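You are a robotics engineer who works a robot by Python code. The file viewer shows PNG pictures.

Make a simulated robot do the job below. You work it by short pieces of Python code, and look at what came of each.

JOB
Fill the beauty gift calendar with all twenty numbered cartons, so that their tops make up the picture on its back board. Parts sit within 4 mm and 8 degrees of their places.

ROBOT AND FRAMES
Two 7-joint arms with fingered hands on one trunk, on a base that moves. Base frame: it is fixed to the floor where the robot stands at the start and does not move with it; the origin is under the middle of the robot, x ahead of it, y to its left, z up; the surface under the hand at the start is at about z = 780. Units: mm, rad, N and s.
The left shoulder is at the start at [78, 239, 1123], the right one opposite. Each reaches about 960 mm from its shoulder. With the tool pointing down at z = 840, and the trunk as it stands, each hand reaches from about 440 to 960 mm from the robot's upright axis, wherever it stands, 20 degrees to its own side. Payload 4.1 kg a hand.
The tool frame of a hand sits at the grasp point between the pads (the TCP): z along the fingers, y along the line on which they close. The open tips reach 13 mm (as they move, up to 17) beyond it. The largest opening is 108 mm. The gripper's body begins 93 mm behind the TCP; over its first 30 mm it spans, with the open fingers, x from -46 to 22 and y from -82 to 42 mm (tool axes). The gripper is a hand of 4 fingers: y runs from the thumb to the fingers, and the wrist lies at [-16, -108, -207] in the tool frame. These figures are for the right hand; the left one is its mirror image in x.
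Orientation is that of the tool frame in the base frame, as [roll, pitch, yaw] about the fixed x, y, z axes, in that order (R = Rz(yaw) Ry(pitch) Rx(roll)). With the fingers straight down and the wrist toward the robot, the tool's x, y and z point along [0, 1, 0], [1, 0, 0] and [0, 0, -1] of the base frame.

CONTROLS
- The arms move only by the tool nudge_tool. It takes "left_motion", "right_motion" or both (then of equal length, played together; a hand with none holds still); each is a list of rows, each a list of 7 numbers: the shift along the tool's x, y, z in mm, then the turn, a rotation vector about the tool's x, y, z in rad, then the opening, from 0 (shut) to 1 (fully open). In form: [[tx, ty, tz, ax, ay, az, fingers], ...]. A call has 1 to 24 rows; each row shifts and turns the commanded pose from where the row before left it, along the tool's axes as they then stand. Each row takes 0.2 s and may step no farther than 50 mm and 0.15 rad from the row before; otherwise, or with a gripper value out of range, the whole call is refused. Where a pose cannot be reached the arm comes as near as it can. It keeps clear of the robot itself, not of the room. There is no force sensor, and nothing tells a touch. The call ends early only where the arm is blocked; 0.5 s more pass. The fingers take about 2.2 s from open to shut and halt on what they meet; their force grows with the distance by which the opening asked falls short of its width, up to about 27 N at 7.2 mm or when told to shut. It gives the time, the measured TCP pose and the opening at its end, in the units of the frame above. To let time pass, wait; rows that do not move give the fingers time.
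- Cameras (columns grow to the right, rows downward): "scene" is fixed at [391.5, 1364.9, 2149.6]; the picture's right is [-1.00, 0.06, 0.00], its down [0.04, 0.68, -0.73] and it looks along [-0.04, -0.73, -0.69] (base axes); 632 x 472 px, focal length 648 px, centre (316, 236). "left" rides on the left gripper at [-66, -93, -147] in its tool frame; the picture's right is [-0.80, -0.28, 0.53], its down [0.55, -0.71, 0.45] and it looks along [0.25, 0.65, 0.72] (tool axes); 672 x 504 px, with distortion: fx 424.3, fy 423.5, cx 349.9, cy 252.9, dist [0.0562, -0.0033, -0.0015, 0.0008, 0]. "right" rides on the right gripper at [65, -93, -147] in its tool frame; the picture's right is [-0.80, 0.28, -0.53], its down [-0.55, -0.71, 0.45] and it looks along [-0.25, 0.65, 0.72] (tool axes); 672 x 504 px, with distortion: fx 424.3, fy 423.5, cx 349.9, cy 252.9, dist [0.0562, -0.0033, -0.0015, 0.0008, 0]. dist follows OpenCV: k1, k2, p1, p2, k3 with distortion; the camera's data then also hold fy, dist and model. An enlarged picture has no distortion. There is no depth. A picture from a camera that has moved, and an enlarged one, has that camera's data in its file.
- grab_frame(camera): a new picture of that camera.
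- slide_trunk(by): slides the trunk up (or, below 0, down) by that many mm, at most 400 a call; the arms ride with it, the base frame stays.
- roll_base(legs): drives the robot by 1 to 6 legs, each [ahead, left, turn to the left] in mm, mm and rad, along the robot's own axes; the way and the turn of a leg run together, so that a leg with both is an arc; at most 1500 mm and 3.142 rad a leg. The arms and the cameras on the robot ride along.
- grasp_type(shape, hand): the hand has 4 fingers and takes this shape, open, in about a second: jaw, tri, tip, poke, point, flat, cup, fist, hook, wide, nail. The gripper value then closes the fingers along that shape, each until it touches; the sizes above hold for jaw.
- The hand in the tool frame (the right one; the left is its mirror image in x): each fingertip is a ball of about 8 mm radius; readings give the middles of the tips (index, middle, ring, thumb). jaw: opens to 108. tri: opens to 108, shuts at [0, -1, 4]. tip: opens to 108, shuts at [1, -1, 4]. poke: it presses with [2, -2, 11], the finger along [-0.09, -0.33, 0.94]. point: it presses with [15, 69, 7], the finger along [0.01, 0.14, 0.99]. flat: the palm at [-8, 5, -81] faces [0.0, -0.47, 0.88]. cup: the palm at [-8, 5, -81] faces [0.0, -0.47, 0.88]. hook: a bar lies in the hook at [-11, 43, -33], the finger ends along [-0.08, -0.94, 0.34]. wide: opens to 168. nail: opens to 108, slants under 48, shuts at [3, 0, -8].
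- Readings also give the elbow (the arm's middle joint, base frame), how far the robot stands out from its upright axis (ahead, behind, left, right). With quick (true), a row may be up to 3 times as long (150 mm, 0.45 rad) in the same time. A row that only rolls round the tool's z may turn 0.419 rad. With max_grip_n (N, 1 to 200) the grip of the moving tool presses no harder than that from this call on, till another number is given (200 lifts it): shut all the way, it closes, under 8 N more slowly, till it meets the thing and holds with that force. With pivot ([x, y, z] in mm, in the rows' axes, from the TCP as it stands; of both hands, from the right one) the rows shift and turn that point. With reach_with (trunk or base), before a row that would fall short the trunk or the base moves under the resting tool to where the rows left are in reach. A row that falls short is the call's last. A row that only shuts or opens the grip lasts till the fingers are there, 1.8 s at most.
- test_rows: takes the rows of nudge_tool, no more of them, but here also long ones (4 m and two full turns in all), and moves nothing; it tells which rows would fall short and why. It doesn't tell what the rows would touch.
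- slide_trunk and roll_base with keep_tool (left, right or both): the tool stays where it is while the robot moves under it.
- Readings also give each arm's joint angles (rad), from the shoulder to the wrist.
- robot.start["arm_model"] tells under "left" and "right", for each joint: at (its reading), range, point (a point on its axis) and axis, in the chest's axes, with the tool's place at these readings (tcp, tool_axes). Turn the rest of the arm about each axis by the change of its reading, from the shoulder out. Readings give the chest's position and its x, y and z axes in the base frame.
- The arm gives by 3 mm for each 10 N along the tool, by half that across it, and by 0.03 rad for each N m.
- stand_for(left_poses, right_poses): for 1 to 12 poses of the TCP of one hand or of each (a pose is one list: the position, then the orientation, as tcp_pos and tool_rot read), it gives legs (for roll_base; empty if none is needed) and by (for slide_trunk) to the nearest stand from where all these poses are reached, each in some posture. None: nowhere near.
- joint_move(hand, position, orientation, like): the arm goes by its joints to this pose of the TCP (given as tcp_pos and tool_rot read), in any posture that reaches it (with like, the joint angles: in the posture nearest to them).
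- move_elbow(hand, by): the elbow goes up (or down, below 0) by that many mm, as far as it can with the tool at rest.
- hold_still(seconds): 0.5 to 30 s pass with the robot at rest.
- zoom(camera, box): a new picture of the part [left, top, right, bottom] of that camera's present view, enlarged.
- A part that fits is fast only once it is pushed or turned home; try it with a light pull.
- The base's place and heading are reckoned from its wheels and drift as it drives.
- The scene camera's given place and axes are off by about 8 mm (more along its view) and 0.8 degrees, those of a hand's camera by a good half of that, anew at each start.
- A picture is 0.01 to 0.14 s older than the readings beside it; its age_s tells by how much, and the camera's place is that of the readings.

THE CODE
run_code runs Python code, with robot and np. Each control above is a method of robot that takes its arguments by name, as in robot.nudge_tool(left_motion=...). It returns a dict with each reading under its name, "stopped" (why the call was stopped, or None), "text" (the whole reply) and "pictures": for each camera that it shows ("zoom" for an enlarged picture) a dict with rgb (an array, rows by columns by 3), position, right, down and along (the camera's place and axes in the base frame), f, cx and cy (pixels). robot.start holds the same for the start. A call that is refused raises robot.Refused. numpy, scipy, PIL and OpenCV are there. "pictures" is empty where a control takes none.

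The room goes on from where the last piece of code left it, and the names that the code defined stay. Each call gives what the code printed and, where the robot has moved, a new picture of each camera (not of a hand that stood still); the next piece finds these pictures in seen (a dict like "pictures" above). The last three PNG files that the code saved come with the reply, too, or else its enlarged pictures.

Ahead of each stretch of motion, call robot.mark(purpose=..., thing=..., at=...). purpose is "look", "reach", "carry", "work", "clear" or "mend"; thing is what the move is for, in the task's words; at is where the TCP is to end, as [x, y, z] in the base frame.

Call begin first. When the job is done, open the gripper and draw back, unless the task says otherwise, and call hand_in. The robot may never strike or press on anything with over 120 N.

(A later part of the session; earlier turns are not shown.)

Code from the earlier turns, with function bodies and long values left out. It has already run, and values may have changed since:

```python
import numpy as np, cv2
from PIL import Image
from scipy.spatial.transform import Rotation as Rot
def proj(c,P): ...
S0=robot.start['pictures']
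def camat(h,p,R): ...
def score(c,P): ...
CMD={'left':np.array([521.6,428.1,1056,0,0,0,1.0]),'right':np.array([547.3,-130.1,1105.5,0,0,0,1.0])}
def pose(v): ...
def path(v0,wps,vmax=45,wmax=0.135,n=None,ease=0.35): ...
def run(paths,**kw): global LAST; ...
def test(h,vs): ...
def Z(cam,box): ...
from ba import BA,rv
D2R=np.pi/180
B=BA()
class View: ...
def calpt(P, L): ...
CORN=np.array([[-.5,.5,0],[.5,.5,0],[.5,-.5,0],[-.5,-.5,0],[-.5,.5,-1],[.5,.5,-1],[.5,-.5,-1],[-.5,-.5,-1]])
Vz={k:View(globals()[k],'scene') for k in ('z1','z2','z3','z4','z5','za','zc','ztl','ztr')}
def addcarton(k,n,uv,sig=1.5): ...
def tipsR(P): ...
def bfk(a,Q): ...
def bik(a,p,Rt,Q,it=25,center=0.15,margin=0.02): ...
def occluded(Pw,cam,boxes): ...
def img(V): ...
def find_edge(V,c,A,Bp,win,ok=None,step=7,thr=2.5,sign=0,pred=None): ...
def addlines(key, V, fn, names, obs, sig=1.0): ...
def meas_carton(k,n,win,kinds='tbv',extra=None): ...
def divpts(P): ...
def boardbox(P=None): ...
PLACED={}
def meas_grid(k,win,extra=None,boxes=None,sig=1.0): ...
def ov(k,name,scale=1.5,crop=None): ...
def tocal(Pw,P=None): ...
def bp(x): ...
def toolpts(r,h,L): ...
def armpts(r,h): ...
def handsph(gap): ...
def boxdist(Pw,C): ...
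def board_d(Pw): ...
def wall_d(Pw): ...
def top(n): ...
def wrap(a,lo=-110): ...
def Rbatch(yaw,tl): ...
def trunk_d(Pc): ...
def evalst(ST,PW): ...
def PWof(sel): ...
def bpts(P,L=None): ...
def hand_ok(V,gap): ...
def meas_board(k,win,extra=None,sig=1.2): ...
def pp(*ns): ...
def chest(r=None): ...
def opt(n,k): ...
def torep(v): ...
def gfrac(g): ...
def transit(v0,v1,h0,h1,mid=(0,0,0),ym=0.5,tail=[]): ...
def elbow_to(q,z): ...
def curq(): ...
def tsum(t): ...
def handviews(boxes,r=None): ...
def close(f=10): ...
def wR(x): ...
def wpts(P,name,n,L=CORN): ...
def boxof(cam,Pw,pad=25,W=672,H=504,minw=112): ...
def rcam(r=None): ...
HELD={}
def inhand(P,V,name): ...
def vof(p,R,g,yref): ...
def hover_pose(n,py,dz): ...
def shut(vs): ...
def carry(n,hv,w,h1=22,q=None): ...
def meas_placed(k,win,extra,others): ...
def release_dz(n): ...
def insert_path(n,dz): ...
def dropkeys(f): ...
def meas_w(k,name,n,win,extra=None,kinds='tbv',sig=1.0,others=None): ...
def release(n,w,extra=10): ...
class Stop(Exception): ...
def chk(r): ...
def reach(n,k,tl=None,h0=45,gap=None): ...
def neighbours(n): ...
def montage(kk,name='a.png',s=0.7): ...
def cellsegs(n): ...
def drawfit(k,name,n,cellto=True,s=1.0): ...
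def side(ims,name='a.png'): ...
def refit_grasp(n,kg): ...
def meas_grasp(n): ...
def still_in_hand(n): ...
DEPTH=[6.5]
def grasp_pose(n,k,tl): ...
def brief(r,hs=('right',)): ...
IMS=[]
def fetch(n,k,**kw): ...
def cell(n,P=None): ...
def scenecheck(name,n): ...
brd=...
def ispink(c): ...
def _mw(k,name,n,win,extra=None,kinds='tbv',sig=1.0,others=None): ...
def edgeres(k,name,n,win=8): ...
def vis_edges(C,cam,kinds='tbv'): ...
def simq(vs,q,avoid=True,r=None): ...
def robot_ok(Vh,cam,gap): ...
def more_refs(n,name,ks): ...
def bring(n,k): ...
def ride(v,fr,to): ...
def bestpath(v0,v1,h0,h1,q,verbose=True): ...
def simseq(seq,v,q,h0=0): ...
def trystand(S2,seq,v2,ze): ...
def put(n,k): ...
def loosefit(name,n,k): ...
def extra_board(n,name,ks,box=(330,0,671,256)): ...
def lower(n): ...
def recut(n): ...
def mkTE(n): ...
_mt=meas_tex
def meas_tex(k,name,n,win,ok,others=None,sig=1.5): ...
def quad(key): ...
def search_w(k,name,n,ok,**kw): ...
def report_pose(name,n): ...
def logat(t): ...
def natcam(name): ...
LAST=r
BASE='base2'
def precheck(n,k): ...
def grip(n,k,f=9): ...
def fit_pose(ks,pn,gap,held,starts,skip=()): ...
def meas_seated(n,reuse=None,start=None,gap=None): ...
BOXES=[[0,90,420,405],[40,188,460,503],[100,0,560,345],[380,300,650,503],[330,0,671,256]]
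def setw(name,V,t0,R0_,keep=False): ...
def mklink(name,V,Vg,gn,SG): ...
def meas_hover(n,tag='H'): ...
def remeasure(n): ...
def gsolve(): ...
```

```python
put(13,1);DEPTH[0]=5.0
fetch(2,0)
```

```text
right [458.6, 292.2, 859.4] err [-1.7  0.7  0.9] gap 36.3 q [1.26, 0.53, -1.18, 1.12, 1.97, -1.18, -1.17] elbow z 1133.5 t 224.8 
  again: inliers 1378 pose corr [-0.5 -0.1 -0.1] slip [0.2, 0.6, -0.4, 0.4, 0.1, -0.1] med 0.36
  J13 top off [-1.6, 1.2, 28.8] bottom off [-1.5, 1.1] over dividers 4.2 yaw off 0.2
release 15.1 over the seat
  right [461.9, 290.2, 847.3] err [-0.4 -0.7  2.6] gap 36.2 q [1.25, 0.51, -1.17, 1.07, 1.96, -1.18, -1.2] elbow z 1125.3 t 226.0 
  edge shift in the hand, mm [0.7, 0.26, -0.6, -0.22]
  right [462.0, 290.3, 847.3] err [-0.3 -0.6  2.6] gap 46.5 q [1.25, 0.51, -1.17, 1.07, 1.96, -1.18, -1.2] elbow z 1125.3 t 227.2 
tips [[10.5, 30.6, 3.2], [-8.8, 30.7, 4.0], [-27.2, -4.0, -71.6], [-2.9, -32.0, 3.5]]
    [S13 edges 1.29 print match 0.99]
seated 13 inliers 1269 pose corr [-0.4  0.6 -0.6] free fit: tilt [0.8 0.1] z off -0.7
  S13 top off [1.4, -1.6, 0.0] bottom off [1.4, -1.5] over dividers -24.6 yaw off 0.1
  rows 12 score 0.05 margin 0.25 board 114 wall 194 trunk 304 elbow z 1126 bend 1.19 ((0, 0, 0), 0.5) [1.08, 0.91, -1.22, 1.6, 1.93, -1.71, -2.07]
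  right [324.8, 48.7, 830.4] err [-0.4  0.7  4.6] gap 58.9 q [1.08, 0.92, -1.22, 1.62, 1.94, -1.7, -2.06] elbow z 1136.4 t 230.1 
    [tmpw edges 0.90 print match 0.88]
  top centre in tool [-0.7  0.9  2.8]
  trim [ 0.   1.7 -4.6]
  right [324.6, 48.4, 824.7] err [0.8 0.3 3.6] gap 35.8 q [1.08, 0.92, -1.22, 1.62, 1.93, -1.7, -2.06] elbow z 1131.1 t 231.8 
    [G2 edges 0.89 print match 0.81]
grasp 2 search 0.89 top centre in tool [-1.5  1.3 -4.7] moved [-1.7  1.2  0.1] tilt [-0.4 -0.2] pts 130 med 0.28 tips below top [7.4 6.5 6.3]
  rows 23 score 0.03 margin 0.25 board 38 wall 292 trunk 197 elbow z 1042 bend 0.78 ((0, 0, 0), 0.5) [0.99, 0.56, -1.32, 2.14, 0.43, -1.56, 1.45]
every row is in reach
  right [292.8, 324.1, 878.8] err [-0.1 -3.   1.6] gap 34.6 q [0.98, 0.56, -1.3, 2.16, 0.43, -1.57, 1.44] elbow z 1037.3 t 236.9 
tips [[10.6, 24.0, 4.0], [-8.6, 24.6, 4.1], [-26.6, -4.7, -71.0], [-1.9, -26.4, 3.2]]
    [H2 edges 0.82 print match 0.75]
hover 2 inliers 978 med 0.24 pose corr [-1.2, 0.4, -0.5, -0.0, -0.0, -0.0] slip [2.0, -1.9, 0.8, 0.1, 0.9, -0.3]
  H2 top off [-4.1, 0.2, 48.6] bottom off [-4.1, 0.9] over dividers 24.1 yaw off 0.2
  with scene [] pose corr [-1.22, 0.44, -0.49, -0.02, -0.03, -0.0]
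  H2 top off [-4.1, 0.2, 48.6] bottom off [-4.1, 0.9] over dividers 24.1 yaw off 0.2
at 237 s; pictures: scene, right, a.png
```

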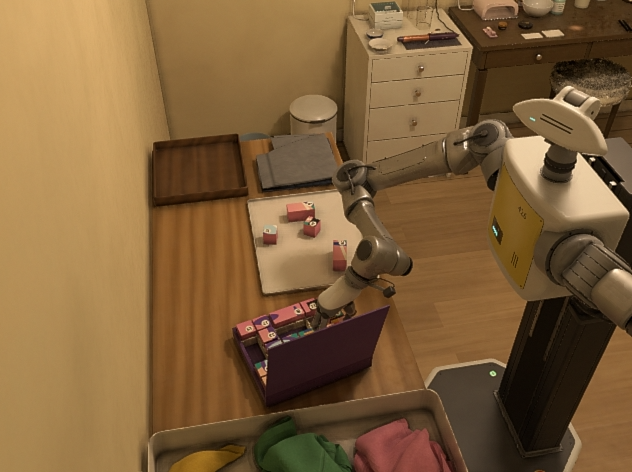

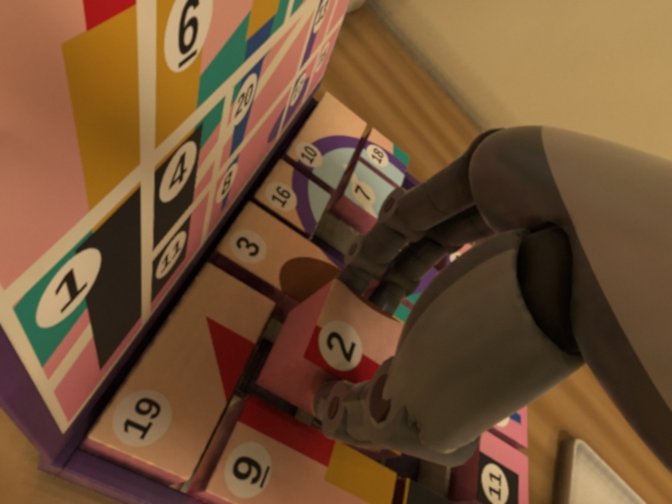

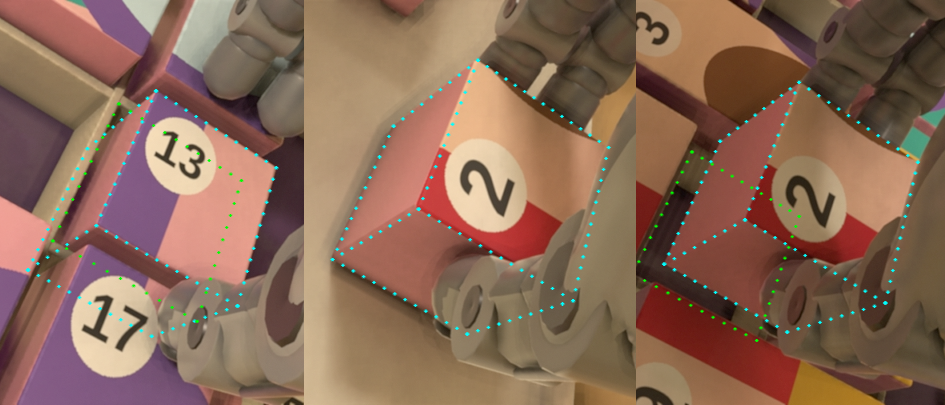

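```python
put(2,0);gsolve()
fetch(12,1)
```

```text
right [298.5, 326.8, 858.2] err [ 1.7 -1.5  1.1] gap 34.8 q [0.96, 0.55, -1.33, 2.11, 0.39, -1.55, 1.43] elbow z 1029.1 t 238.0 
  again: inliers 856 pose corr [-0.8  1.1 -0.2] slip [-0.3, -1.9, 0.1, 0.4, -0.1, -0.4] med 0.41
  J2 top off [0.9, 0.9, 28.2] bottom off [0.5, 0.8] over dividers 3.6 yaw off 0.6
release 16.2 over the seat
  right [294.7, 326.9, 846.1] err [-1.6 -0.2  0.9] gap 35.6 q [0.95, 0.55, -1.36, 2.1, 0.35, -1.53, 1.45] elbow z 1022.4 t 239.1 
  edge shift in the hand, mm [1.43, -0.54, -1.17, 0.35]
  right [294.6, 326.5, 846.0] err [-1.7 -0.6  0.8] gap 46.6 q [0.94, 0.55, -1.36, 2.1, 0.35, -1.53, 1.45] elbow z 1022.4 t 240.6 
tips [[9.6, 31.7, 4.5], [-9.3, 31.0, 4.2], [-26.7, -8.0, -62.0], [-2.5, -31.8, 3.0]]
    [S2 edges 1.16 print match 0.76]
seated 2 inliers 780 pose corr [-0.8  0.2 -0.5] free fit: tilt [-0.4 -0.1] z off -0.3
  S2 top off [-0.5, -0.8, -0.0] bottom off [-0.6, -0.8] over dividers -24.6 yaw off -0.1
  rows 15 score 0.03 margin 0.26 board 29 wall 293 trunk 198 elbow z 1024 bend 0.91 ((0, 0, 0), 0.5) [0.61, 1.26, -1.02, 1.81, 0.6, -0.91, 1.25]
  right [447.1, -124.0, 829.1] err [-1.7 -1.9  3. ] gap 59.0 q [0.62, 1.29, -1.02, 1.83, 0.6, -0.91, 1.26] elbow z 1121.2 t 244.8 
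    [tmpw edges 0.92 print match 0.73]
  top centre in tool [1.4 5.1 1.3]
  trim [ 2.1  5.9 -3.1]
  right [453.6, -123.5, 826.4] err [-0.1 -2.5  3.4] gap 39.0 q [0.63, 1.27, -1.03, 1.82, 0.61, -0.91, 1.25] elbow z 1117.0 t 246.3 
    [G12 edges 0.96 print match 0.78]
grasp 12 search 0.96 top centre in tool [ 1.4 -3.7 -2.8] moved [1.3 1.  0.4] tilt [-0.2 -0.4] pts 143 med 0.25 tips below top [5.4 5.6 4. ]
  rows 19 score 0.03 margin 0.51 board 28 wall 269 trunk 308 elbow z 1113 bend 0.83 ((0, 0, 0), 0.5) [1.25, 0.52, -1.19, 1.43, 1.79, -1.07, -0.81]
every row is in reach
  right [379.9, 362.6, 879.6] err [-0.5 -0.6  0.5] gap 35.4 q [1.23, 0.53, -1.17, 1.47, 1.75, -1.08, -0.78] elbow z 1129.4 t 250.6 
tips [[9.8, 22.9, 4.4], [-9.0, 23.9, 4.0], [-28.0, -4.3, -71.5], [-1.6, -26.7, 2.8]]
    [H12 edges 1.08 print match 0.97]
hover 12 inliers 1244 med 0.39 pose corr [-0.5, 0.8, -1.3, -0.0, 0.0, -0.0] slip [1.1, 2.6, -1.0, 0.3, -0.3, -1.6]
  H12 top off [-1.8, 3.1, 48.5] bottom off [-1.6, 2.7] over dividers 23.9 yaw off 1.6
  with scene [] pose corr [-0.46, 0.78, -1.3, -0.05, 0.02, -0.01]
  H12 top off [-1.8, 3.1, 48.5] bottom off [-1.6, 2.7] over dividers 23.9 yaw off 1.6
at 251 s; pictures: scene, right, a.png
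```

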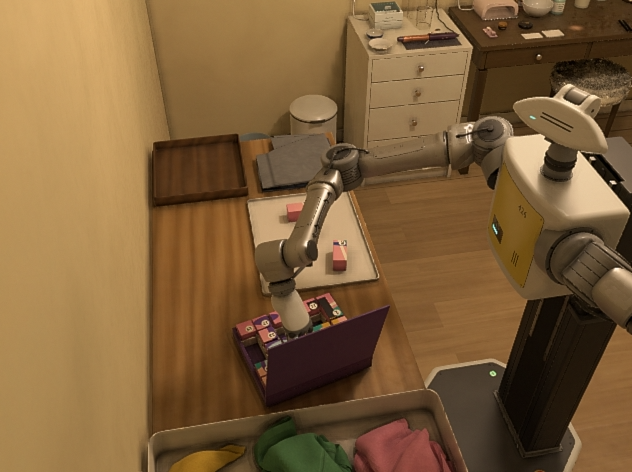

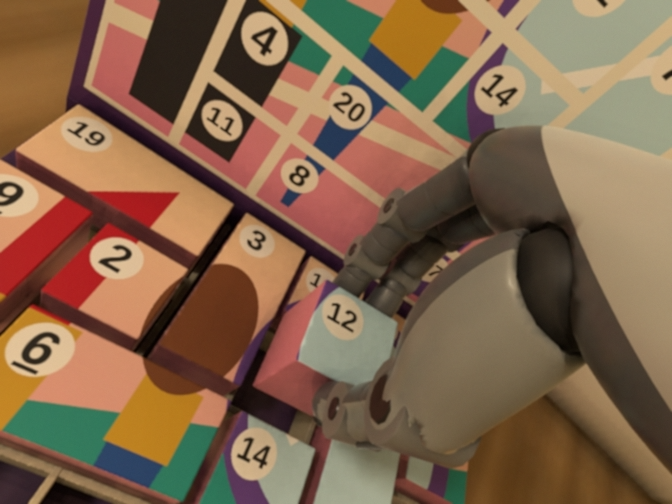

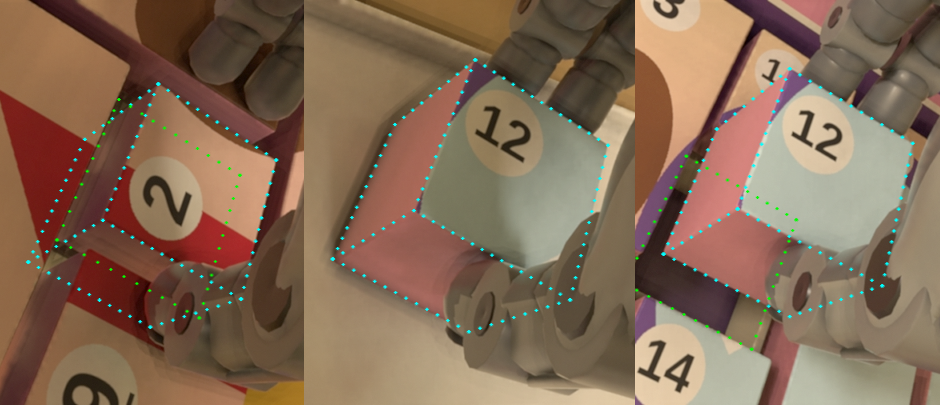

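```python
put(12,1);DEPTH[0]=5.8
fetch(5,0)
```

```text
right [382.9, 360.3, 859.5] err [-0.3 -0.6  0.3] gap 35.4 q [1.2, 0.52, -1.17, 1.44, 1.74, -1.05, -0.79] elbow z 1114.3 t 252.0 
  again: inliers 1205 pose corr [ 0.3  1.3 -0.3] slip [1.0, -1.5, 0.6, 0.5, -0.1, 0.1] med 0.32
  J12 top off [0.0, -1.3, 28.8] bottom off [0.2, -1.6] over dividers 4.2 yaw off -0.0
release 15.8 over the seat
  right [380.9, 361.3, 845.4] err [-1.8 -0.8 -0.9] gap 35.9 q [1.18, 0.5, -1.17, 1.42, 1.74, -1.05, -0.82] elbow z 1104.1 t 252.9 
  edge shift in the hand, mm [0.26, -0.68, 0.43, 0.92]
  right [380.7, 361.6, 845.7] err [-2.  -0.5 -0.6] gap 47.0 q [1.18, 0.5, -1.17, 1.42, 1.74, -1.05, -0.82] elbow z 1104.4 t 254.4 
tips [[10.1, 31.8, 3.1], [-8.6, 30.7, 3.6], [-26.5, -7.9, -61.3], [-3.0, -32.5, 3.0]]
    [S12 edges 1.27 print match 0.98]
seated 12 inliers 1116 pose corr [ 1.4 -0.7  0.7] free fit: tilt [ 0.4 -0. ] z off -0.6
  S12 top off [1.4, 0.3, -0.1] bottom off [1.4, 0.3] over dividers -24.7 yaw off 0.2
  rows 17 score 0.02 margin 0.64 board 21 wall 267 trunk 300 elbow z 1104 bend 1.05 ((0, 0, 0), 0.5) [0.7, 1.34, -0.91, 1.27, 2.2, -1.33, -1.69]
  right [347.4, -228.5, 824.7] err [-2.6 -2.1 -0.6] gap 58.8 q [0.7, 1.36, -0.93, 1.3, 2.21, -1.31, -1.69] elbow z 1161.2 t 258.5 
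    [tmpw edges 0.96 print match 0.88]
  top centre in tool [-5.8  3.5 -3.2]
  trim [-5.1  4.3  0.6]
  right [351.3, -223.7, 825.5] err [-2.3 -1.2 -0. ] gap 34.6 q [0.71, 1.36, -0.93, 1.31, 2.21, -1.31, -1.68] elbow z 1159.7 t 261.1 
    [G5 edges 0.97 print match 0.91]
grasp 5 search 0.97 top centre in tool [ 0.1  1.8 -2.2] moved [ 0.3  4.2 -0.2] tilt [-0.8 -0.4] pts 91 med 0.19 tips below top [5.6 6.  5.1]
  rows 16 score 0.02 margin 0.59 board 97 wall 203 trunk 303 elbow z 1095 bend 0.73 ((0, 0, 0), 0.5) [1.16, 0.53, -1.27, 1.53, 0.67, -1.12, 1.13]
every row is in reach
  right [488.2, 326.0, 879.7] err [-1.1 -1.4  0. ] gap 34.3 q [1.12, 0.53, -1.22, 1.57, 0.65, -1.16, 1.12] elbow z 1083.0 t 264.8 
tips [[10.0, 23.8, 4.1], [-9.6, 24.8, 3.8], [-26.8, -4.0, -70.8], [-2.6, -27.2, 2.4]]
    [H5 edges 0.96 print match 0.88]
hover 5 inliers 674 med 0.16 pose corr [-0.6, -0.4, -0.3, -0.0, -0.1, -0.0] slip [-0.6, -3.3, -0.7, -0.3, -0.2, -0.3]
  H5 top off [-5.5, -1.7, 48.7] bottom off [-5.3, -1.8] over dividers 24.1 yaw off 0.1
  with scene ['w:86/0.48', 't:51/0.15'] pose corr [-0.77, -0.4, -0.22, -0.02, -0.2, -0.06]
  H5 top off [-6.0, -1.6, 49.3] bottom off [-5.4, -1.7] over dividers 24.7 yaw off 0.0
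at 265 s; pictures: scene, right, a.png
```

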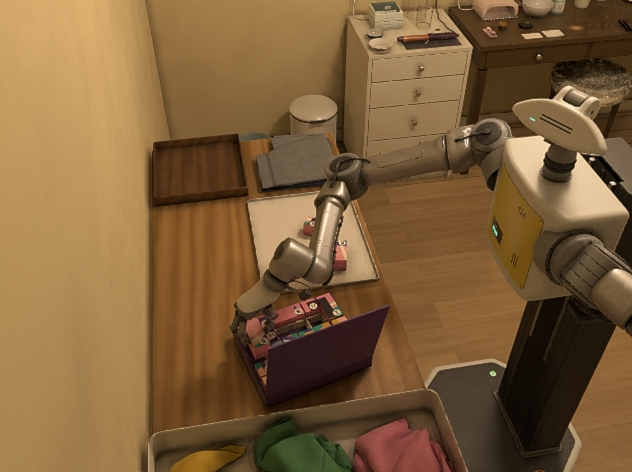

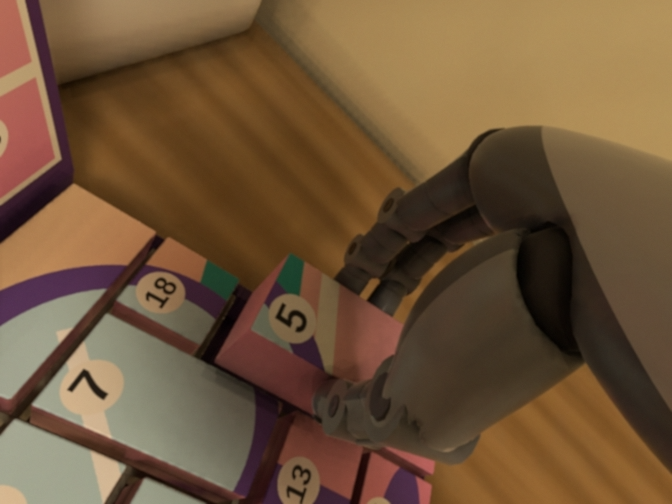

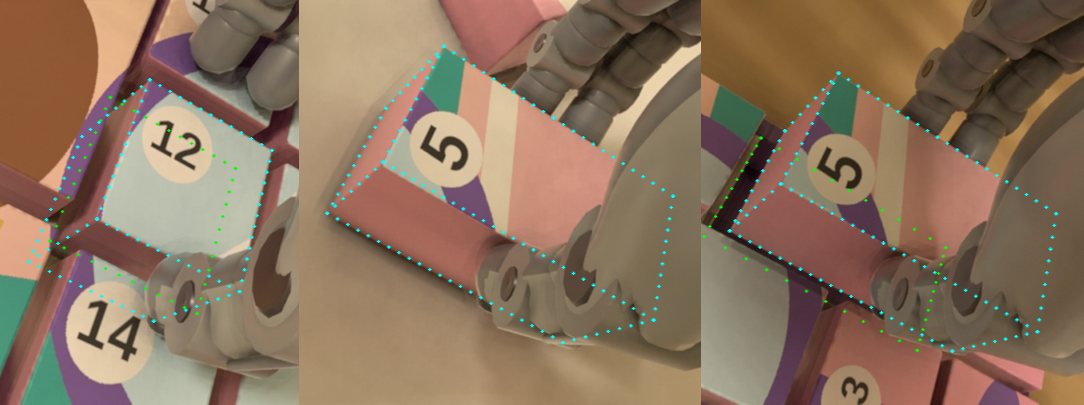

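```python
_ip=insert_path
def insert_path(n,dz):
    vs=_ip(n,dz)
    if np.linalg.norm(vs[1,:2]-vs[0,:2])>3.5 and vs[0,2]-vs[1,2]>4:
        vm=vs[1].copy();vm[2]=vs[0,2]-2.0;vs=np.vstack([vs[:1],vm,vs[1:]])
    return vs
put(5,0);gsolve();DEPTH[0]=5.2
fetch(4,1)
```

```text
right [492.2, 331.0, 857.9] err [-2.1 -0.  -1.1] gap 34.7 q [1.11, 0.5, -1.25, 1.5, 0.64, -1.11, 1.11] elbow z 1076.7 t 266.9 
  again: inliers 564 pose corr [-0.8 -0.4 -0.7] slip [-0.1, 1.0, 0.0, 0.3, 0.2, -0.2] med 0.17
  J5 top off [0.6, 1.6, 27.0] bottom off [0.6, 1.7] over dividers 2.4 yaw off 0.2
release 14.6 over the seat
  right [491.7, 330.4, 848.1] err [-2.6  1.1  1.6] gap 34.9 q [1.1, 0.49, -1.25, 1.49, 0.62, -1.1, 1.11] elbow z 1069.7 t 268.0 
  edge shift in the hand, mm [0.0, 0.51, -0.24]
  right [491.8, 330.1, 848.4] err [-2.5  0.8  1.9] gap 47.5 q [1.1, 0.5, -1.25, 1.49, 0.62, -1.1, 1.11] elbow z 1073.8 t 269.4 
tips [[9.7, 32.0, 5.1], [-8.9, 30.4, 4.3], [-27.0, -6.7, -60.7], [-3.0, -31.8, 3.1]]
    [S5 edges 1.30 print match 0.88]
seated 5 inliers 587 pose corr [-0.8 -0.9  0.8] free fit: tilt [-0.3  1.1] z off 0.1
  S5 top off [-0.4, 0.8, -0.1] bottom off [-0.5, 0.9] over dividers -24.7 yaw off 1.1
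  rows 15 score 0.01 margin 0.40 board 89 wall 196 trunk 292 elbow z 1072 bend 0.51 ((0, 0, 0), 0.5) [0.7, 1.59, -1.18, 1.89, 2.01, -0.51, -0.81]
  right [318.7, -151.2, 824.5] err [-0.1 -0.8 -1.5] gap 58.9 q [0.65, 1.6, -1.13, 1.9, 2.0, -0.52, -0.8] elbow z 1222.9 t 273.5 
    [tmpw edges 0.90 print match 0.95]
  top centre in tool [-0.3  3.8 -3.5]
  trim [0.4 4.6 1.5]
  right [318.8, -148.6, 826.2] err [-1.6 -1.5 -0.6] gap 34.7 q [0.66, 1.59, -1.13, 1.9, 1.98, -0.52, -0.78] elbow z 1222.0 t 275.0 
    [G4 edges 0.89 print match 0.96]
grasp 4 search 0.89 top centre in tool [-2.5  0.7 -3.2] moved [1.7 1.4 0.6] tilt [-0.4  0.9] pts 135 med 0.29 tips below top [5.6 5.3 5.4]
  rows 12 score 0.01 margin 0.43 board 122 wall 339 trunk 338 elbow z 1135 bend 0.53 ((0, 0, 0), 0.5) [1.11, 0.86, -1.17, 1.85, 1.78, -1.0, -0.77]
every row is in reach
  right [326.4, 239.3, 879.8] err [0.5 0.3 1.1] gap 34.7 q [1.12, 0.88, -1.19, 1.87, 1.78, -0.98, -0.76] elbow z 1141.6 t 277.9 
tips [[9.8, 24.0, 3.9], [-8.4, 23.8, 4.0], [-27.6, -4.7, -71.0], [-2.0, -27.4, 3.0]]
    [H4 edges 1.00 print match 0.98]
hover 4 inliers 1104 med 0.40 pose corr [0.4, 0.7, 0.2, -0.1, -0.1, -0.1] slip [0.7, -0.1, -0.8, -0.1, 0.3, -1.2]
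  H4 top off [0.6, 0.6, 50.5] bottom off [0.5, 0.6] over dividers 25.9 yaw off 1.0
  with scene ['w:51/0.51'] pose corr [0.41, 0.71, 0.25, -0.11, -0.08, -0.09]
  H4 top off [0.5, 0.4, 50.7] bottom off [0.5, 0.5] over dividers 26.1 yaw off 0.8
at 278 s; pictures: scene, right, a.png
```

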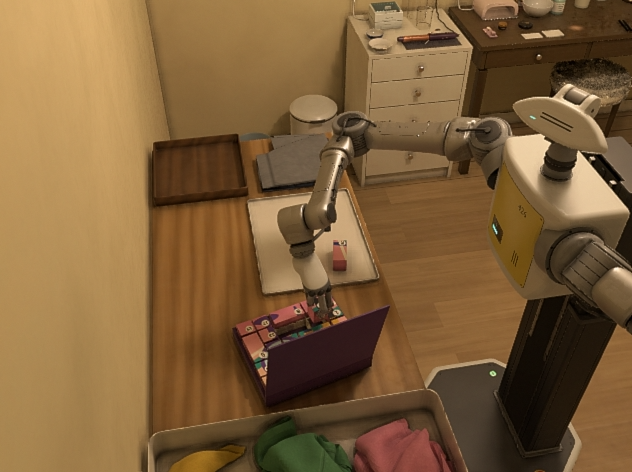

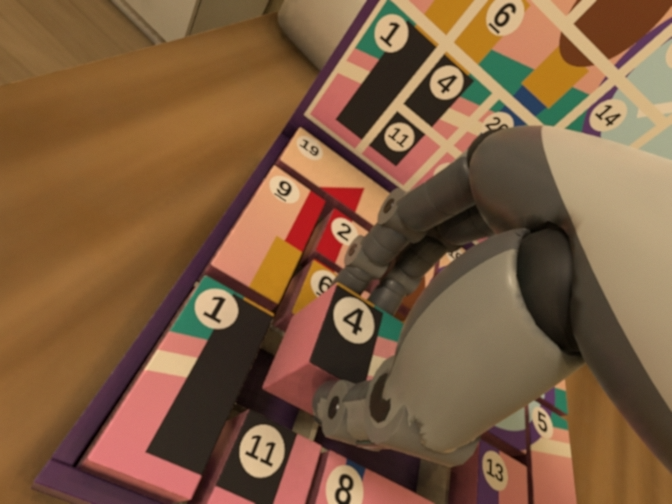

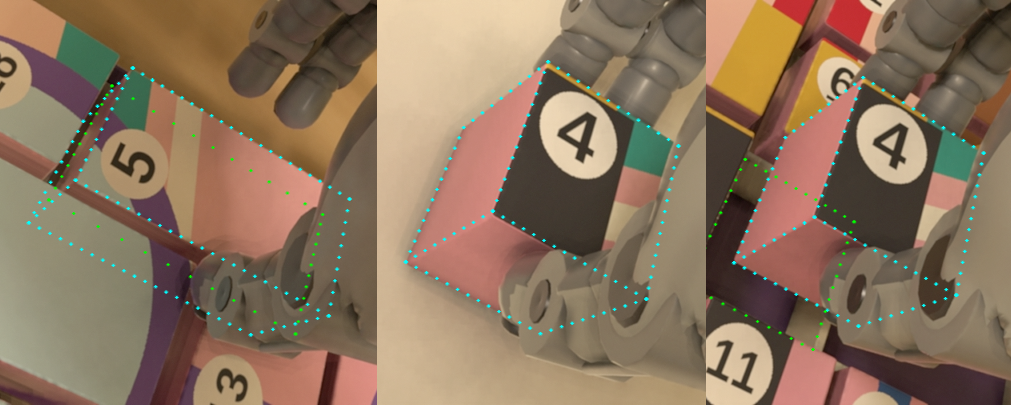

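```python
put(4,1);DEPTH[0]=5.8
fetch(20,1)
```

```text
right [325.1, 238.9, 858.5] err [-0.4  0.5  1.9] gap 34.7 q [1.09, 0.86, -1.2, 1.85, 1.75, -0.96, -0.77] elbow z 1128.5 t 279.7 
  again: inliers 940 pose corr [-0.3  0.4 -0.1] slip [-0.7, -1.2, 0.2, 0.3, -0.1, 0.1] med 0.28
  J4 top off [-0.9, -0.7, 28.8] bottom off [-0.8, -0.9] over dividers 4.2 yaw off 0.2
release 16.3 over the seat
  right [325.3, 238.7, 846.8] err [-0.8 -0.8  2.8] gap 34.7 q [1.07, 0.85, -1.21, 1.84, 1.74, -0.96, -0.78] elbow z 1120.0 t 280.8 
  edge shift in the hand, mm [-0.05, 0.46, 1.0, -0.1]
  right [325.1, 239.1, 846.3] err [-1.  -0.4  2.3] gap 50.0 q [1.07, 0.85, -1.21, 1.84, 1.74, -0.95, -0.78] elbow z 1120.0 t 282.3 
tips [[10.0, 32.0, 3.9], [-9.0, 32.0, 4.2], [-27.6, -6.9, -60.7], [-2.4, -33.8, 2.8]]
    [S4 edges 1.25 print match 0.99]
seated 4 inliers 877 pose corr [-0.1  0.4 -0.2] free fit: tilt [0. 0.] z off -0.7
  S4 top off [-0.9, 1.2, -0.2] bottom off [-1.0, 1.1] over dividers -24.8 yaw off -0.5
  rows 12 score 0.04 margin 0.33 board 112 wall 339 trunk 306 elbow z 1119 bend 0.96 ((0, 0, 0), 0.5) [0.93, 1.15, -1.18, 1.92, 1.91, -1.63, -2.02]
  right [243.5, -18.1, 821.8] err [-1.5  1.1 -3.6] gap 58.0 q [0.94, 1.16, -1.19, 1.94, 1.92, -1.61, -2.01] elbow z 1147.9 t 285.8 
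    [tmpw edges 1.00 print match 0.76]
  top centre in tool [-0.9 -1.4 -6.2]
  trim [-0.3 -0.6  3.6]
  right [243.9, -16.9, 823.1] err [-1.6  2.1 -4.1] gap 36.1 q [0.94, 1.16, -1.19, 1.94, 1.92, -1.62, -2.01] elbow z 1145.9 t 287.7 
    [G20 edges 0.99 print match 0.80]
grasp 20 search 0.99 top centre in tool [-0.4  0.4 -6.3] moved [-1.5  1.9 -0.6] tilt [ 0.1 -0.7] pts 119 med 0.24 tips below top [7.4 9.6 8. ]
  rows 12 score 0.04 margin 0.32 board 121 wall 266 trunk 311 elbow z 1137 bend 1.09 ((0, 0, 0), 0.5) [1.2, 0.71, -1.18, 1.52, 1.9, -1.09, -0.96]
every row is in reach
  right [393.2, 266.3, 875.1] err [ 1.3  1.5 -0.6] gap 35.1 q [1.18, 0.72, -1.17, 1.53, 1.89, -1.1, -0.96] elbow z 1137.4 t 290.6 
tips [[9.2, 25.0, 2.8], [-9.0, 24.3, 4.9], [-26.6, -6.0, -71.1], [-1.8, -26.2, 2.5]]
    [H20 edges 1.04 print match 0.93]
hover 20 inliers 1616 med 0.31 pose corr [-0.2, -0.3, -0.5, -0.1, 0.1, 0.0] slip [0.8, 0.8, 1.4, -0.3, -0.6, -0.9]
  H20 top off [0.7, 1.5, 45.9] bottom off [1.0, 1.9] over dividers 21.3 yaw off 1.0
  with scene ['w:89/0.42', 't:13/0.72'] pose corr [-0.16, -0.35, -0.43, -0.08, 0.07, -0.01]
  H20 top off [0.5, 0.9, 46.7] bottom off [1.1, 1.4] over dividers 22.1 yaw off 0.7
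at 291 s; pictures: scene, right, a.png
```

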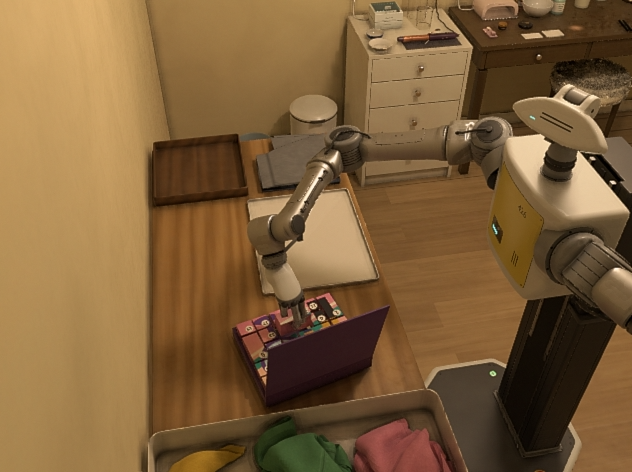

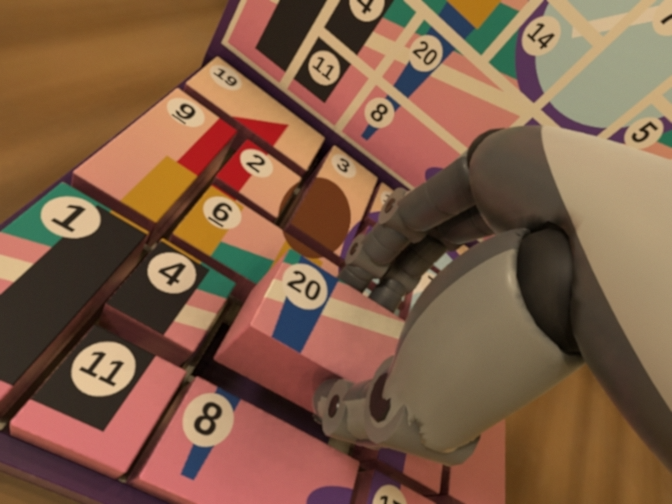

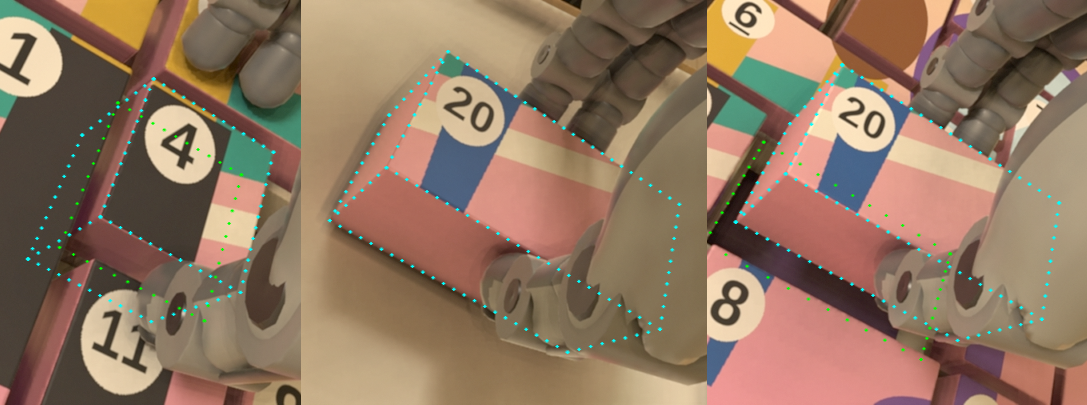

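```python
put(20,1);side(IMS)
allp=np.vstack([PLACED[m][:4] for m in PLACED]);res=[]
for x in (430,470,510,550):
  for y in (100,150,200):
    for z in (1000,1050):
      for yw in (85,100,115):
        v=np.array([x,y,z,yw,0,0,1.0]);s=score(camat('right',*pose(v)),allp)
        if s>5:res.append((float(s),v))
res.sort(key=lambda r:-r[0])
for s,v in res[:8]:
    q,o=simq(path(CMD['right'],[np.r_[CMD['right'][:2],CMD['right'][2]+45,CMD['right'][3:]],v]),curq());print(round(s),v,o.min(0).round(2).tolist())
```

```text
right [389.9, 264.5, 857.2] err [-1.8  0.9 -0.4] gap 35.3 q [1.16, 0.71, -1.18, 1.53, 1.86, -1.08, -0.94] elbow z 1126.4 t 292.4 
  again: inliers 1406 pose corr [-0.5  0.5 -1.1] slip [-0.7, -0.7, -0.0, 0.4, 0.4, -0.2] med 0.26
  J20 top off [-2.5, 0.8, 28.2] bottom off [-2.4, 0.3] over dividers 3.6 yaw off 0.2
release 18.9 over the seat
  right [394.1, 265.9, 847.8] err [-0.2  2.  -0.5] gap 35.4 q [1.16, 0.7, -1.2, 1.49, 1.88, -1.07, -0.98] elbow z 1124.3 t 293.5 
  edge shift in the hand, mm [0.71, -0.77, -1.4]
  right [394.0, 265.9, 848.0] err [-0.3  2.  -0.3] gap 46.7 q [1.16, 0.7, -1.2, 1.49, 1.88, -1.07, -0.98] elbow z 1123.3 t 295.0 
tips [[10.0, 30.2, 4.2], [-9.5, 31.4, 5.2], [-26.6, -6.9, -61.2], [-2.6, -32.2, 2.4]]
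    [S20 edges 1.31 print match 0.98]
seated 20 inliers 1455 pose corr [-0.2  0.5  0.2] free fit: tilt [-0.4 -0.3] z off 0.5
  S20 top off [1.4, 1.0, -0.0] bottom off [1.4, 0.9] over dividers -24.6 yaw off -0.2
19 [ 510.  100. 1050.  100.    0.    0.    1.] [0.55, 115.19, 191.82, 325.4, 1123.94, 1.08]
15 [ 430.  100. 1050.   85.    0.    0.    1.] [0.79, 115.19, 262.3, 325.4, 1123.94, 1.08]
14 [ 430.  150. 1050.   85.    0.    0.    1.] [0.78, 115.19, 262.3, 325.4, 1123.94, 1.08]
11 [ 470.  100. 1050.   85.    0.    0.    1.] [0.83, 115.19, 258.95, 325.4, 1123.94, 1.08]
8 [ 510.  100. 1000.  100.    0.    0.    1.] [0.62, 115.19, 191.82, 325.4, 1123.94, 1.08]
at 295 s; pictures: scene, right, a.png
```

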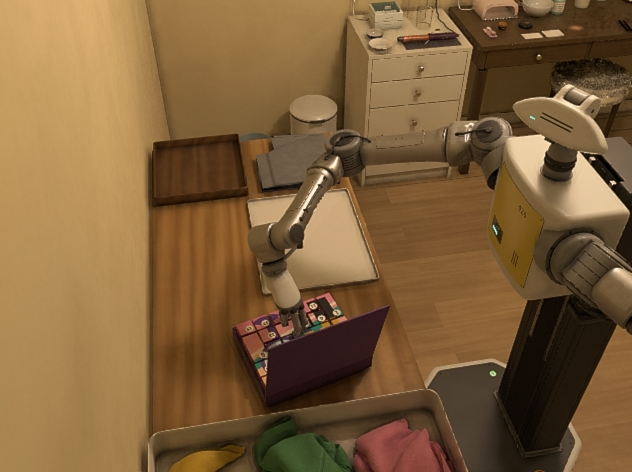

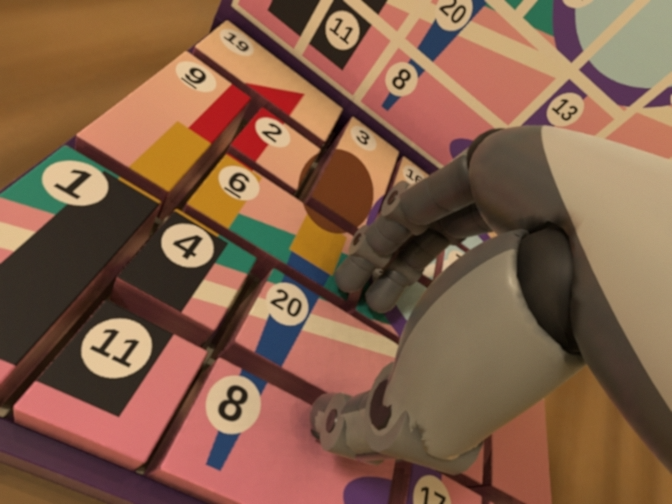

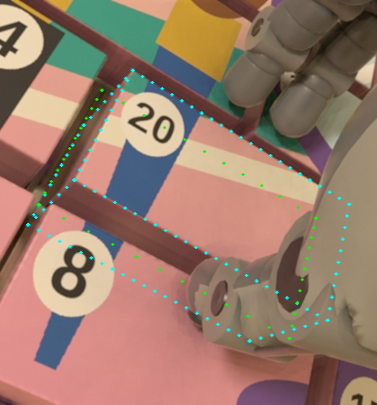

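```python
v=np.array([500,95,1050,100,0,0,1.0]);a1=CMD['right'].copy();a1[2]+=45
vs=path(CMD['right'],[a1,v]);t=test('right',vs);print(tsum(t))
robot.mark(purpose='clear',thing='calendar',at=[500,95,1050])
r=run({'right':vs});chk(r)
cam=rcam();gap=r['right_finger_gap']
ks,pn=handviews([boxof(cam,allp,12),boxof(cam,allp[tocal(allp)[:,0]<25],10),boxof(cam,allp[tocal(allp)[:,0]>-25],10),[100,0,560,345],boxof(cam,allp,12),[330,0,671,256]])
print('inliers',fit_pose(ks,pn,gap,lambda:CORN*1.0+[0,0,-500],[np.zeros(3),np.array([0,2,0.]),np.array([2,0,0.])]),B.P[pn])
V=Vz[ks[0]];ok=hand_ok(V,gap)
k='sc%d'%len(Vz);Vz[k]=View(Z('scene',[228,280,358,377]),'scene')
for m in PLACED:B.F.pop(('seat','S%d'%m),None)
for win in (4,3):
    for m in PLACED:
        for kk in ks[1:3]:meas_w(kk,'S%d'%m,m,win,ok,kinds='t',sig=1.0)
        meas_w(k,'S%d'%m,m,win,None,kinds='t',sig=1.0)
    B.solve(free=['S%d'%m for m in PLACED]+[pn],it=3)
for m in sorted(PLACED):
    x=B.P['S%d'%m];d=(tocal(x[:3])-tocal(cell(m)))[0];rr=np.concatenate([B.F[q][0](B.P) for q in B.F if q[0] in 'wt' and isinstance(q,tuple) and q[1] in ks[1:3] and q[2]=='S%d'%m])
    print(m,'off u,v,z',d,'turn %.1f'%(x[5]-B.P['cal'][2]),'tilt %.1f'%np.hypot(*x[3:5]),'fit in last picture',len(rr),'%.2f'%np.median(np.abs(rr)))
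c=V.get();Q=calpt(B.P,[[0,0,-12,12,19],[6,0,12,12,19],[6,5,12,-12,19],[0,5,-12,-12,19]])
fin=cv2.warpPerspective(np.ascontiguousarray(V.c['rgb']),cv2.getPerspectiveTransform(np.float32(proj(c,Q)),np.float32([[0,0],[600,0],[600,508],[0,508]])),(600,508),flags=cv2.INTER_CUBIC)
Image.fromarray(np.hstack([fin,cv2.resize(brd,(610,508),interpolation=cv2.INTER_AREA)])).save('a.png');Image.fromarray(Vz[k].c['rgb']).save('b.png')
d=np.abs(robot.grab_frame(camera='scene')['pictures']['scene']['rgb'].astype(int)-S0['scene']['rgb']).max(2);print('calendar now',B.P['cal'])
```

```text
every row is in reach
  right [498.4, 95.1, 1049.1] err [-1.6  0.1 -0.9] gap 96.9 q [1.36, 0.94, -1.02, 1.22, 2.09, -1.44, -1.07] elbow z 1236.6 t 297.3 
inliers 4662 [-1.7  0.8 -1.  -0.1  0.  -0. ]
1 off u,v,z [ 0.   0.1 -0.2] turn 0.7 tilt 0.2 fit in last picture 143 0.19
2 off u,v,z [-0.6 -0.8 -0. ] turn -0.1 tilt 0.4 fit in last picture 133 0.23
3 off u,v,z [0.9 1.2 0. ] turn 0.5 tilt 0.7 fit in last picture 180 0.28
4 off u,v,z [-1.1  1.1  0.1] turn -0.5 tilt 0.4 fit in last picture 162 0.21
5 off u,v,z [-0.4  0.9 -0. ] turn 1.3 tilt 0.3 fit in last picture 99 0.20
6 off u,v,z [ 0.9  0.2 -0.1] turn 0.6 tilt 0.1 fit in last picture 295 0.25
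7 off u,v,z [ 0.6 -0.6  0. ] turn 0.6 tilt 0.3 fit in last picture 136 0.10
8 off u,v,z [-0.7 -0.7 -0.1] turn 0.6 tilt 0.3 fit in last picture 182 0.22
9 off u,v,z [-1.1 -0.  -0. ] turn 0.1 tilt 0.1 fit in last picture 143 0.15
10 off u,v,z [-0.9 -0.9  0.2] turn 0.1 tilt 0.4 fit in last picture 118 0.20
11 off u,v,z [ 0.9 -1.2  0.1] turn 0.1 tilt 0.2 fit in last picture 100 0.34
12 off u,v,z [ 1.4  0.3 -0.1] turn 0.2 tilt 0.2 fit in last picture 142 0.22
13 off u,v,z [ 1.4 -1.5 -0.1] turn 0.1 tilt 0.4 fit in last picture 132 0.16
14 off u,v,z [ 0.3 -1.3  0.2] turn 0.0 tilt 0.4 fit in last picture 180 0.19
15 off u,v,z [-0.3  0.2 -0.2] turn -0.0 tilt 0.7 fit in last picture 75 0.15
16 off u,v,z [-1.2  0.3  0.1] turn -0.5 tilt 0.5 fit in last picture 146 0.23
17 off u,v,z [ 1.5  0.2 -0.1] turn 0.0 tilt 0.3 fit in last picture 95 0.20
18 off u,v,z [0.2 0.1 0. ] turn -0.0 tilt 0.2 fit in last picture 78 0.18
19 off u,v,z [-0.4  1.2  0.1] turn 0.4 tilt 0.5 fit in last picture 110 0.13
20 off u,v,z [1.4 0.9 0. ] turn -0.2 tilt 0.2 fit in last picture 263 0.10
calendar now [377.1 310.9  21.4]
at 298 s; pictures: scene, right, a.png, b.png
```

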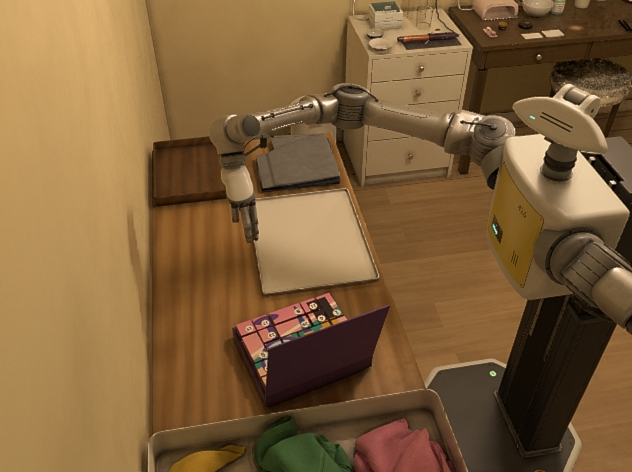

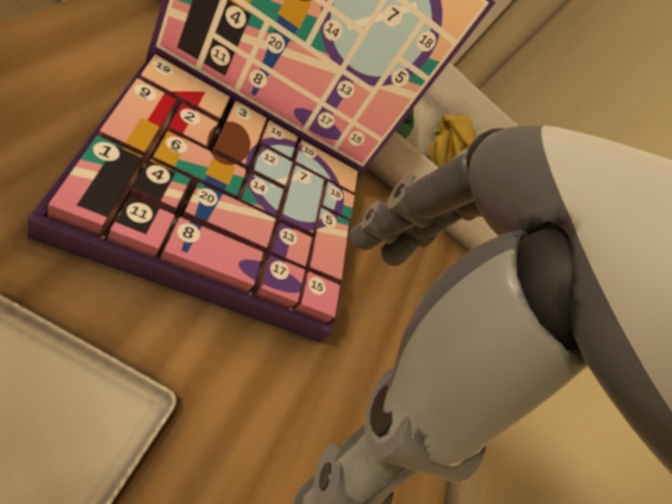

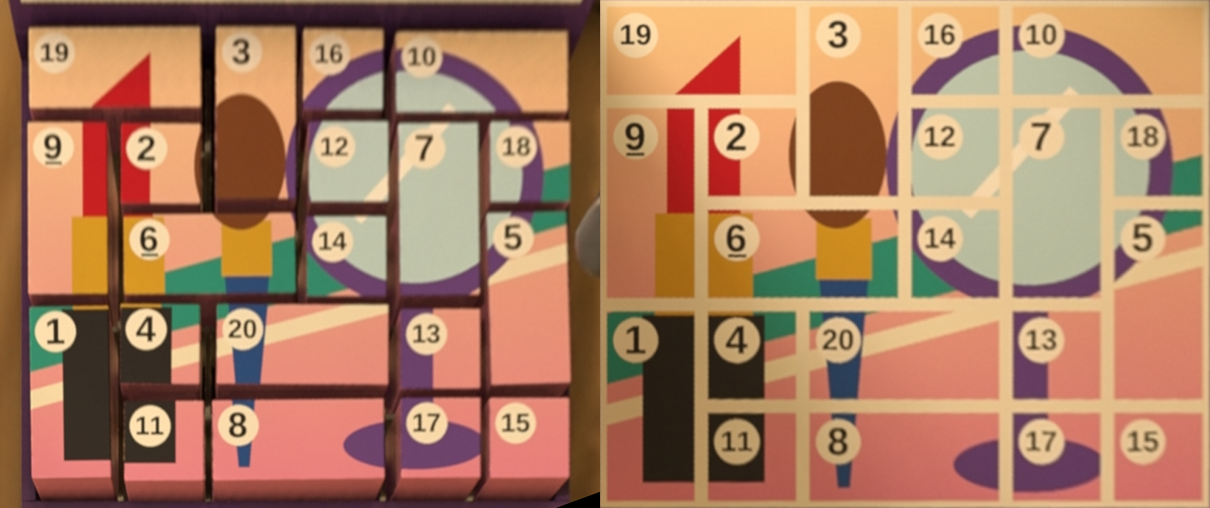

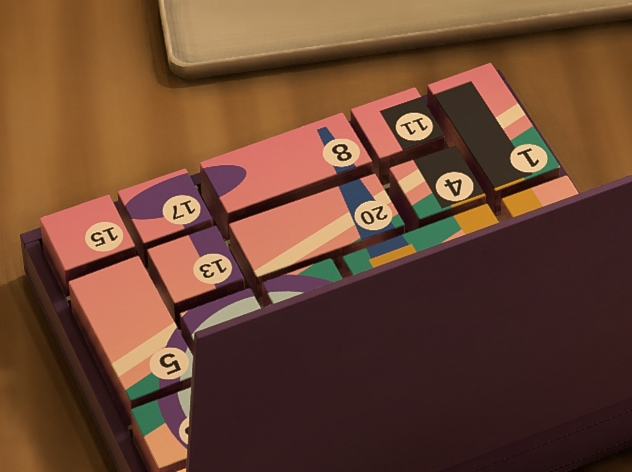

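Request:
hand_in()

```text
Handed in.
```

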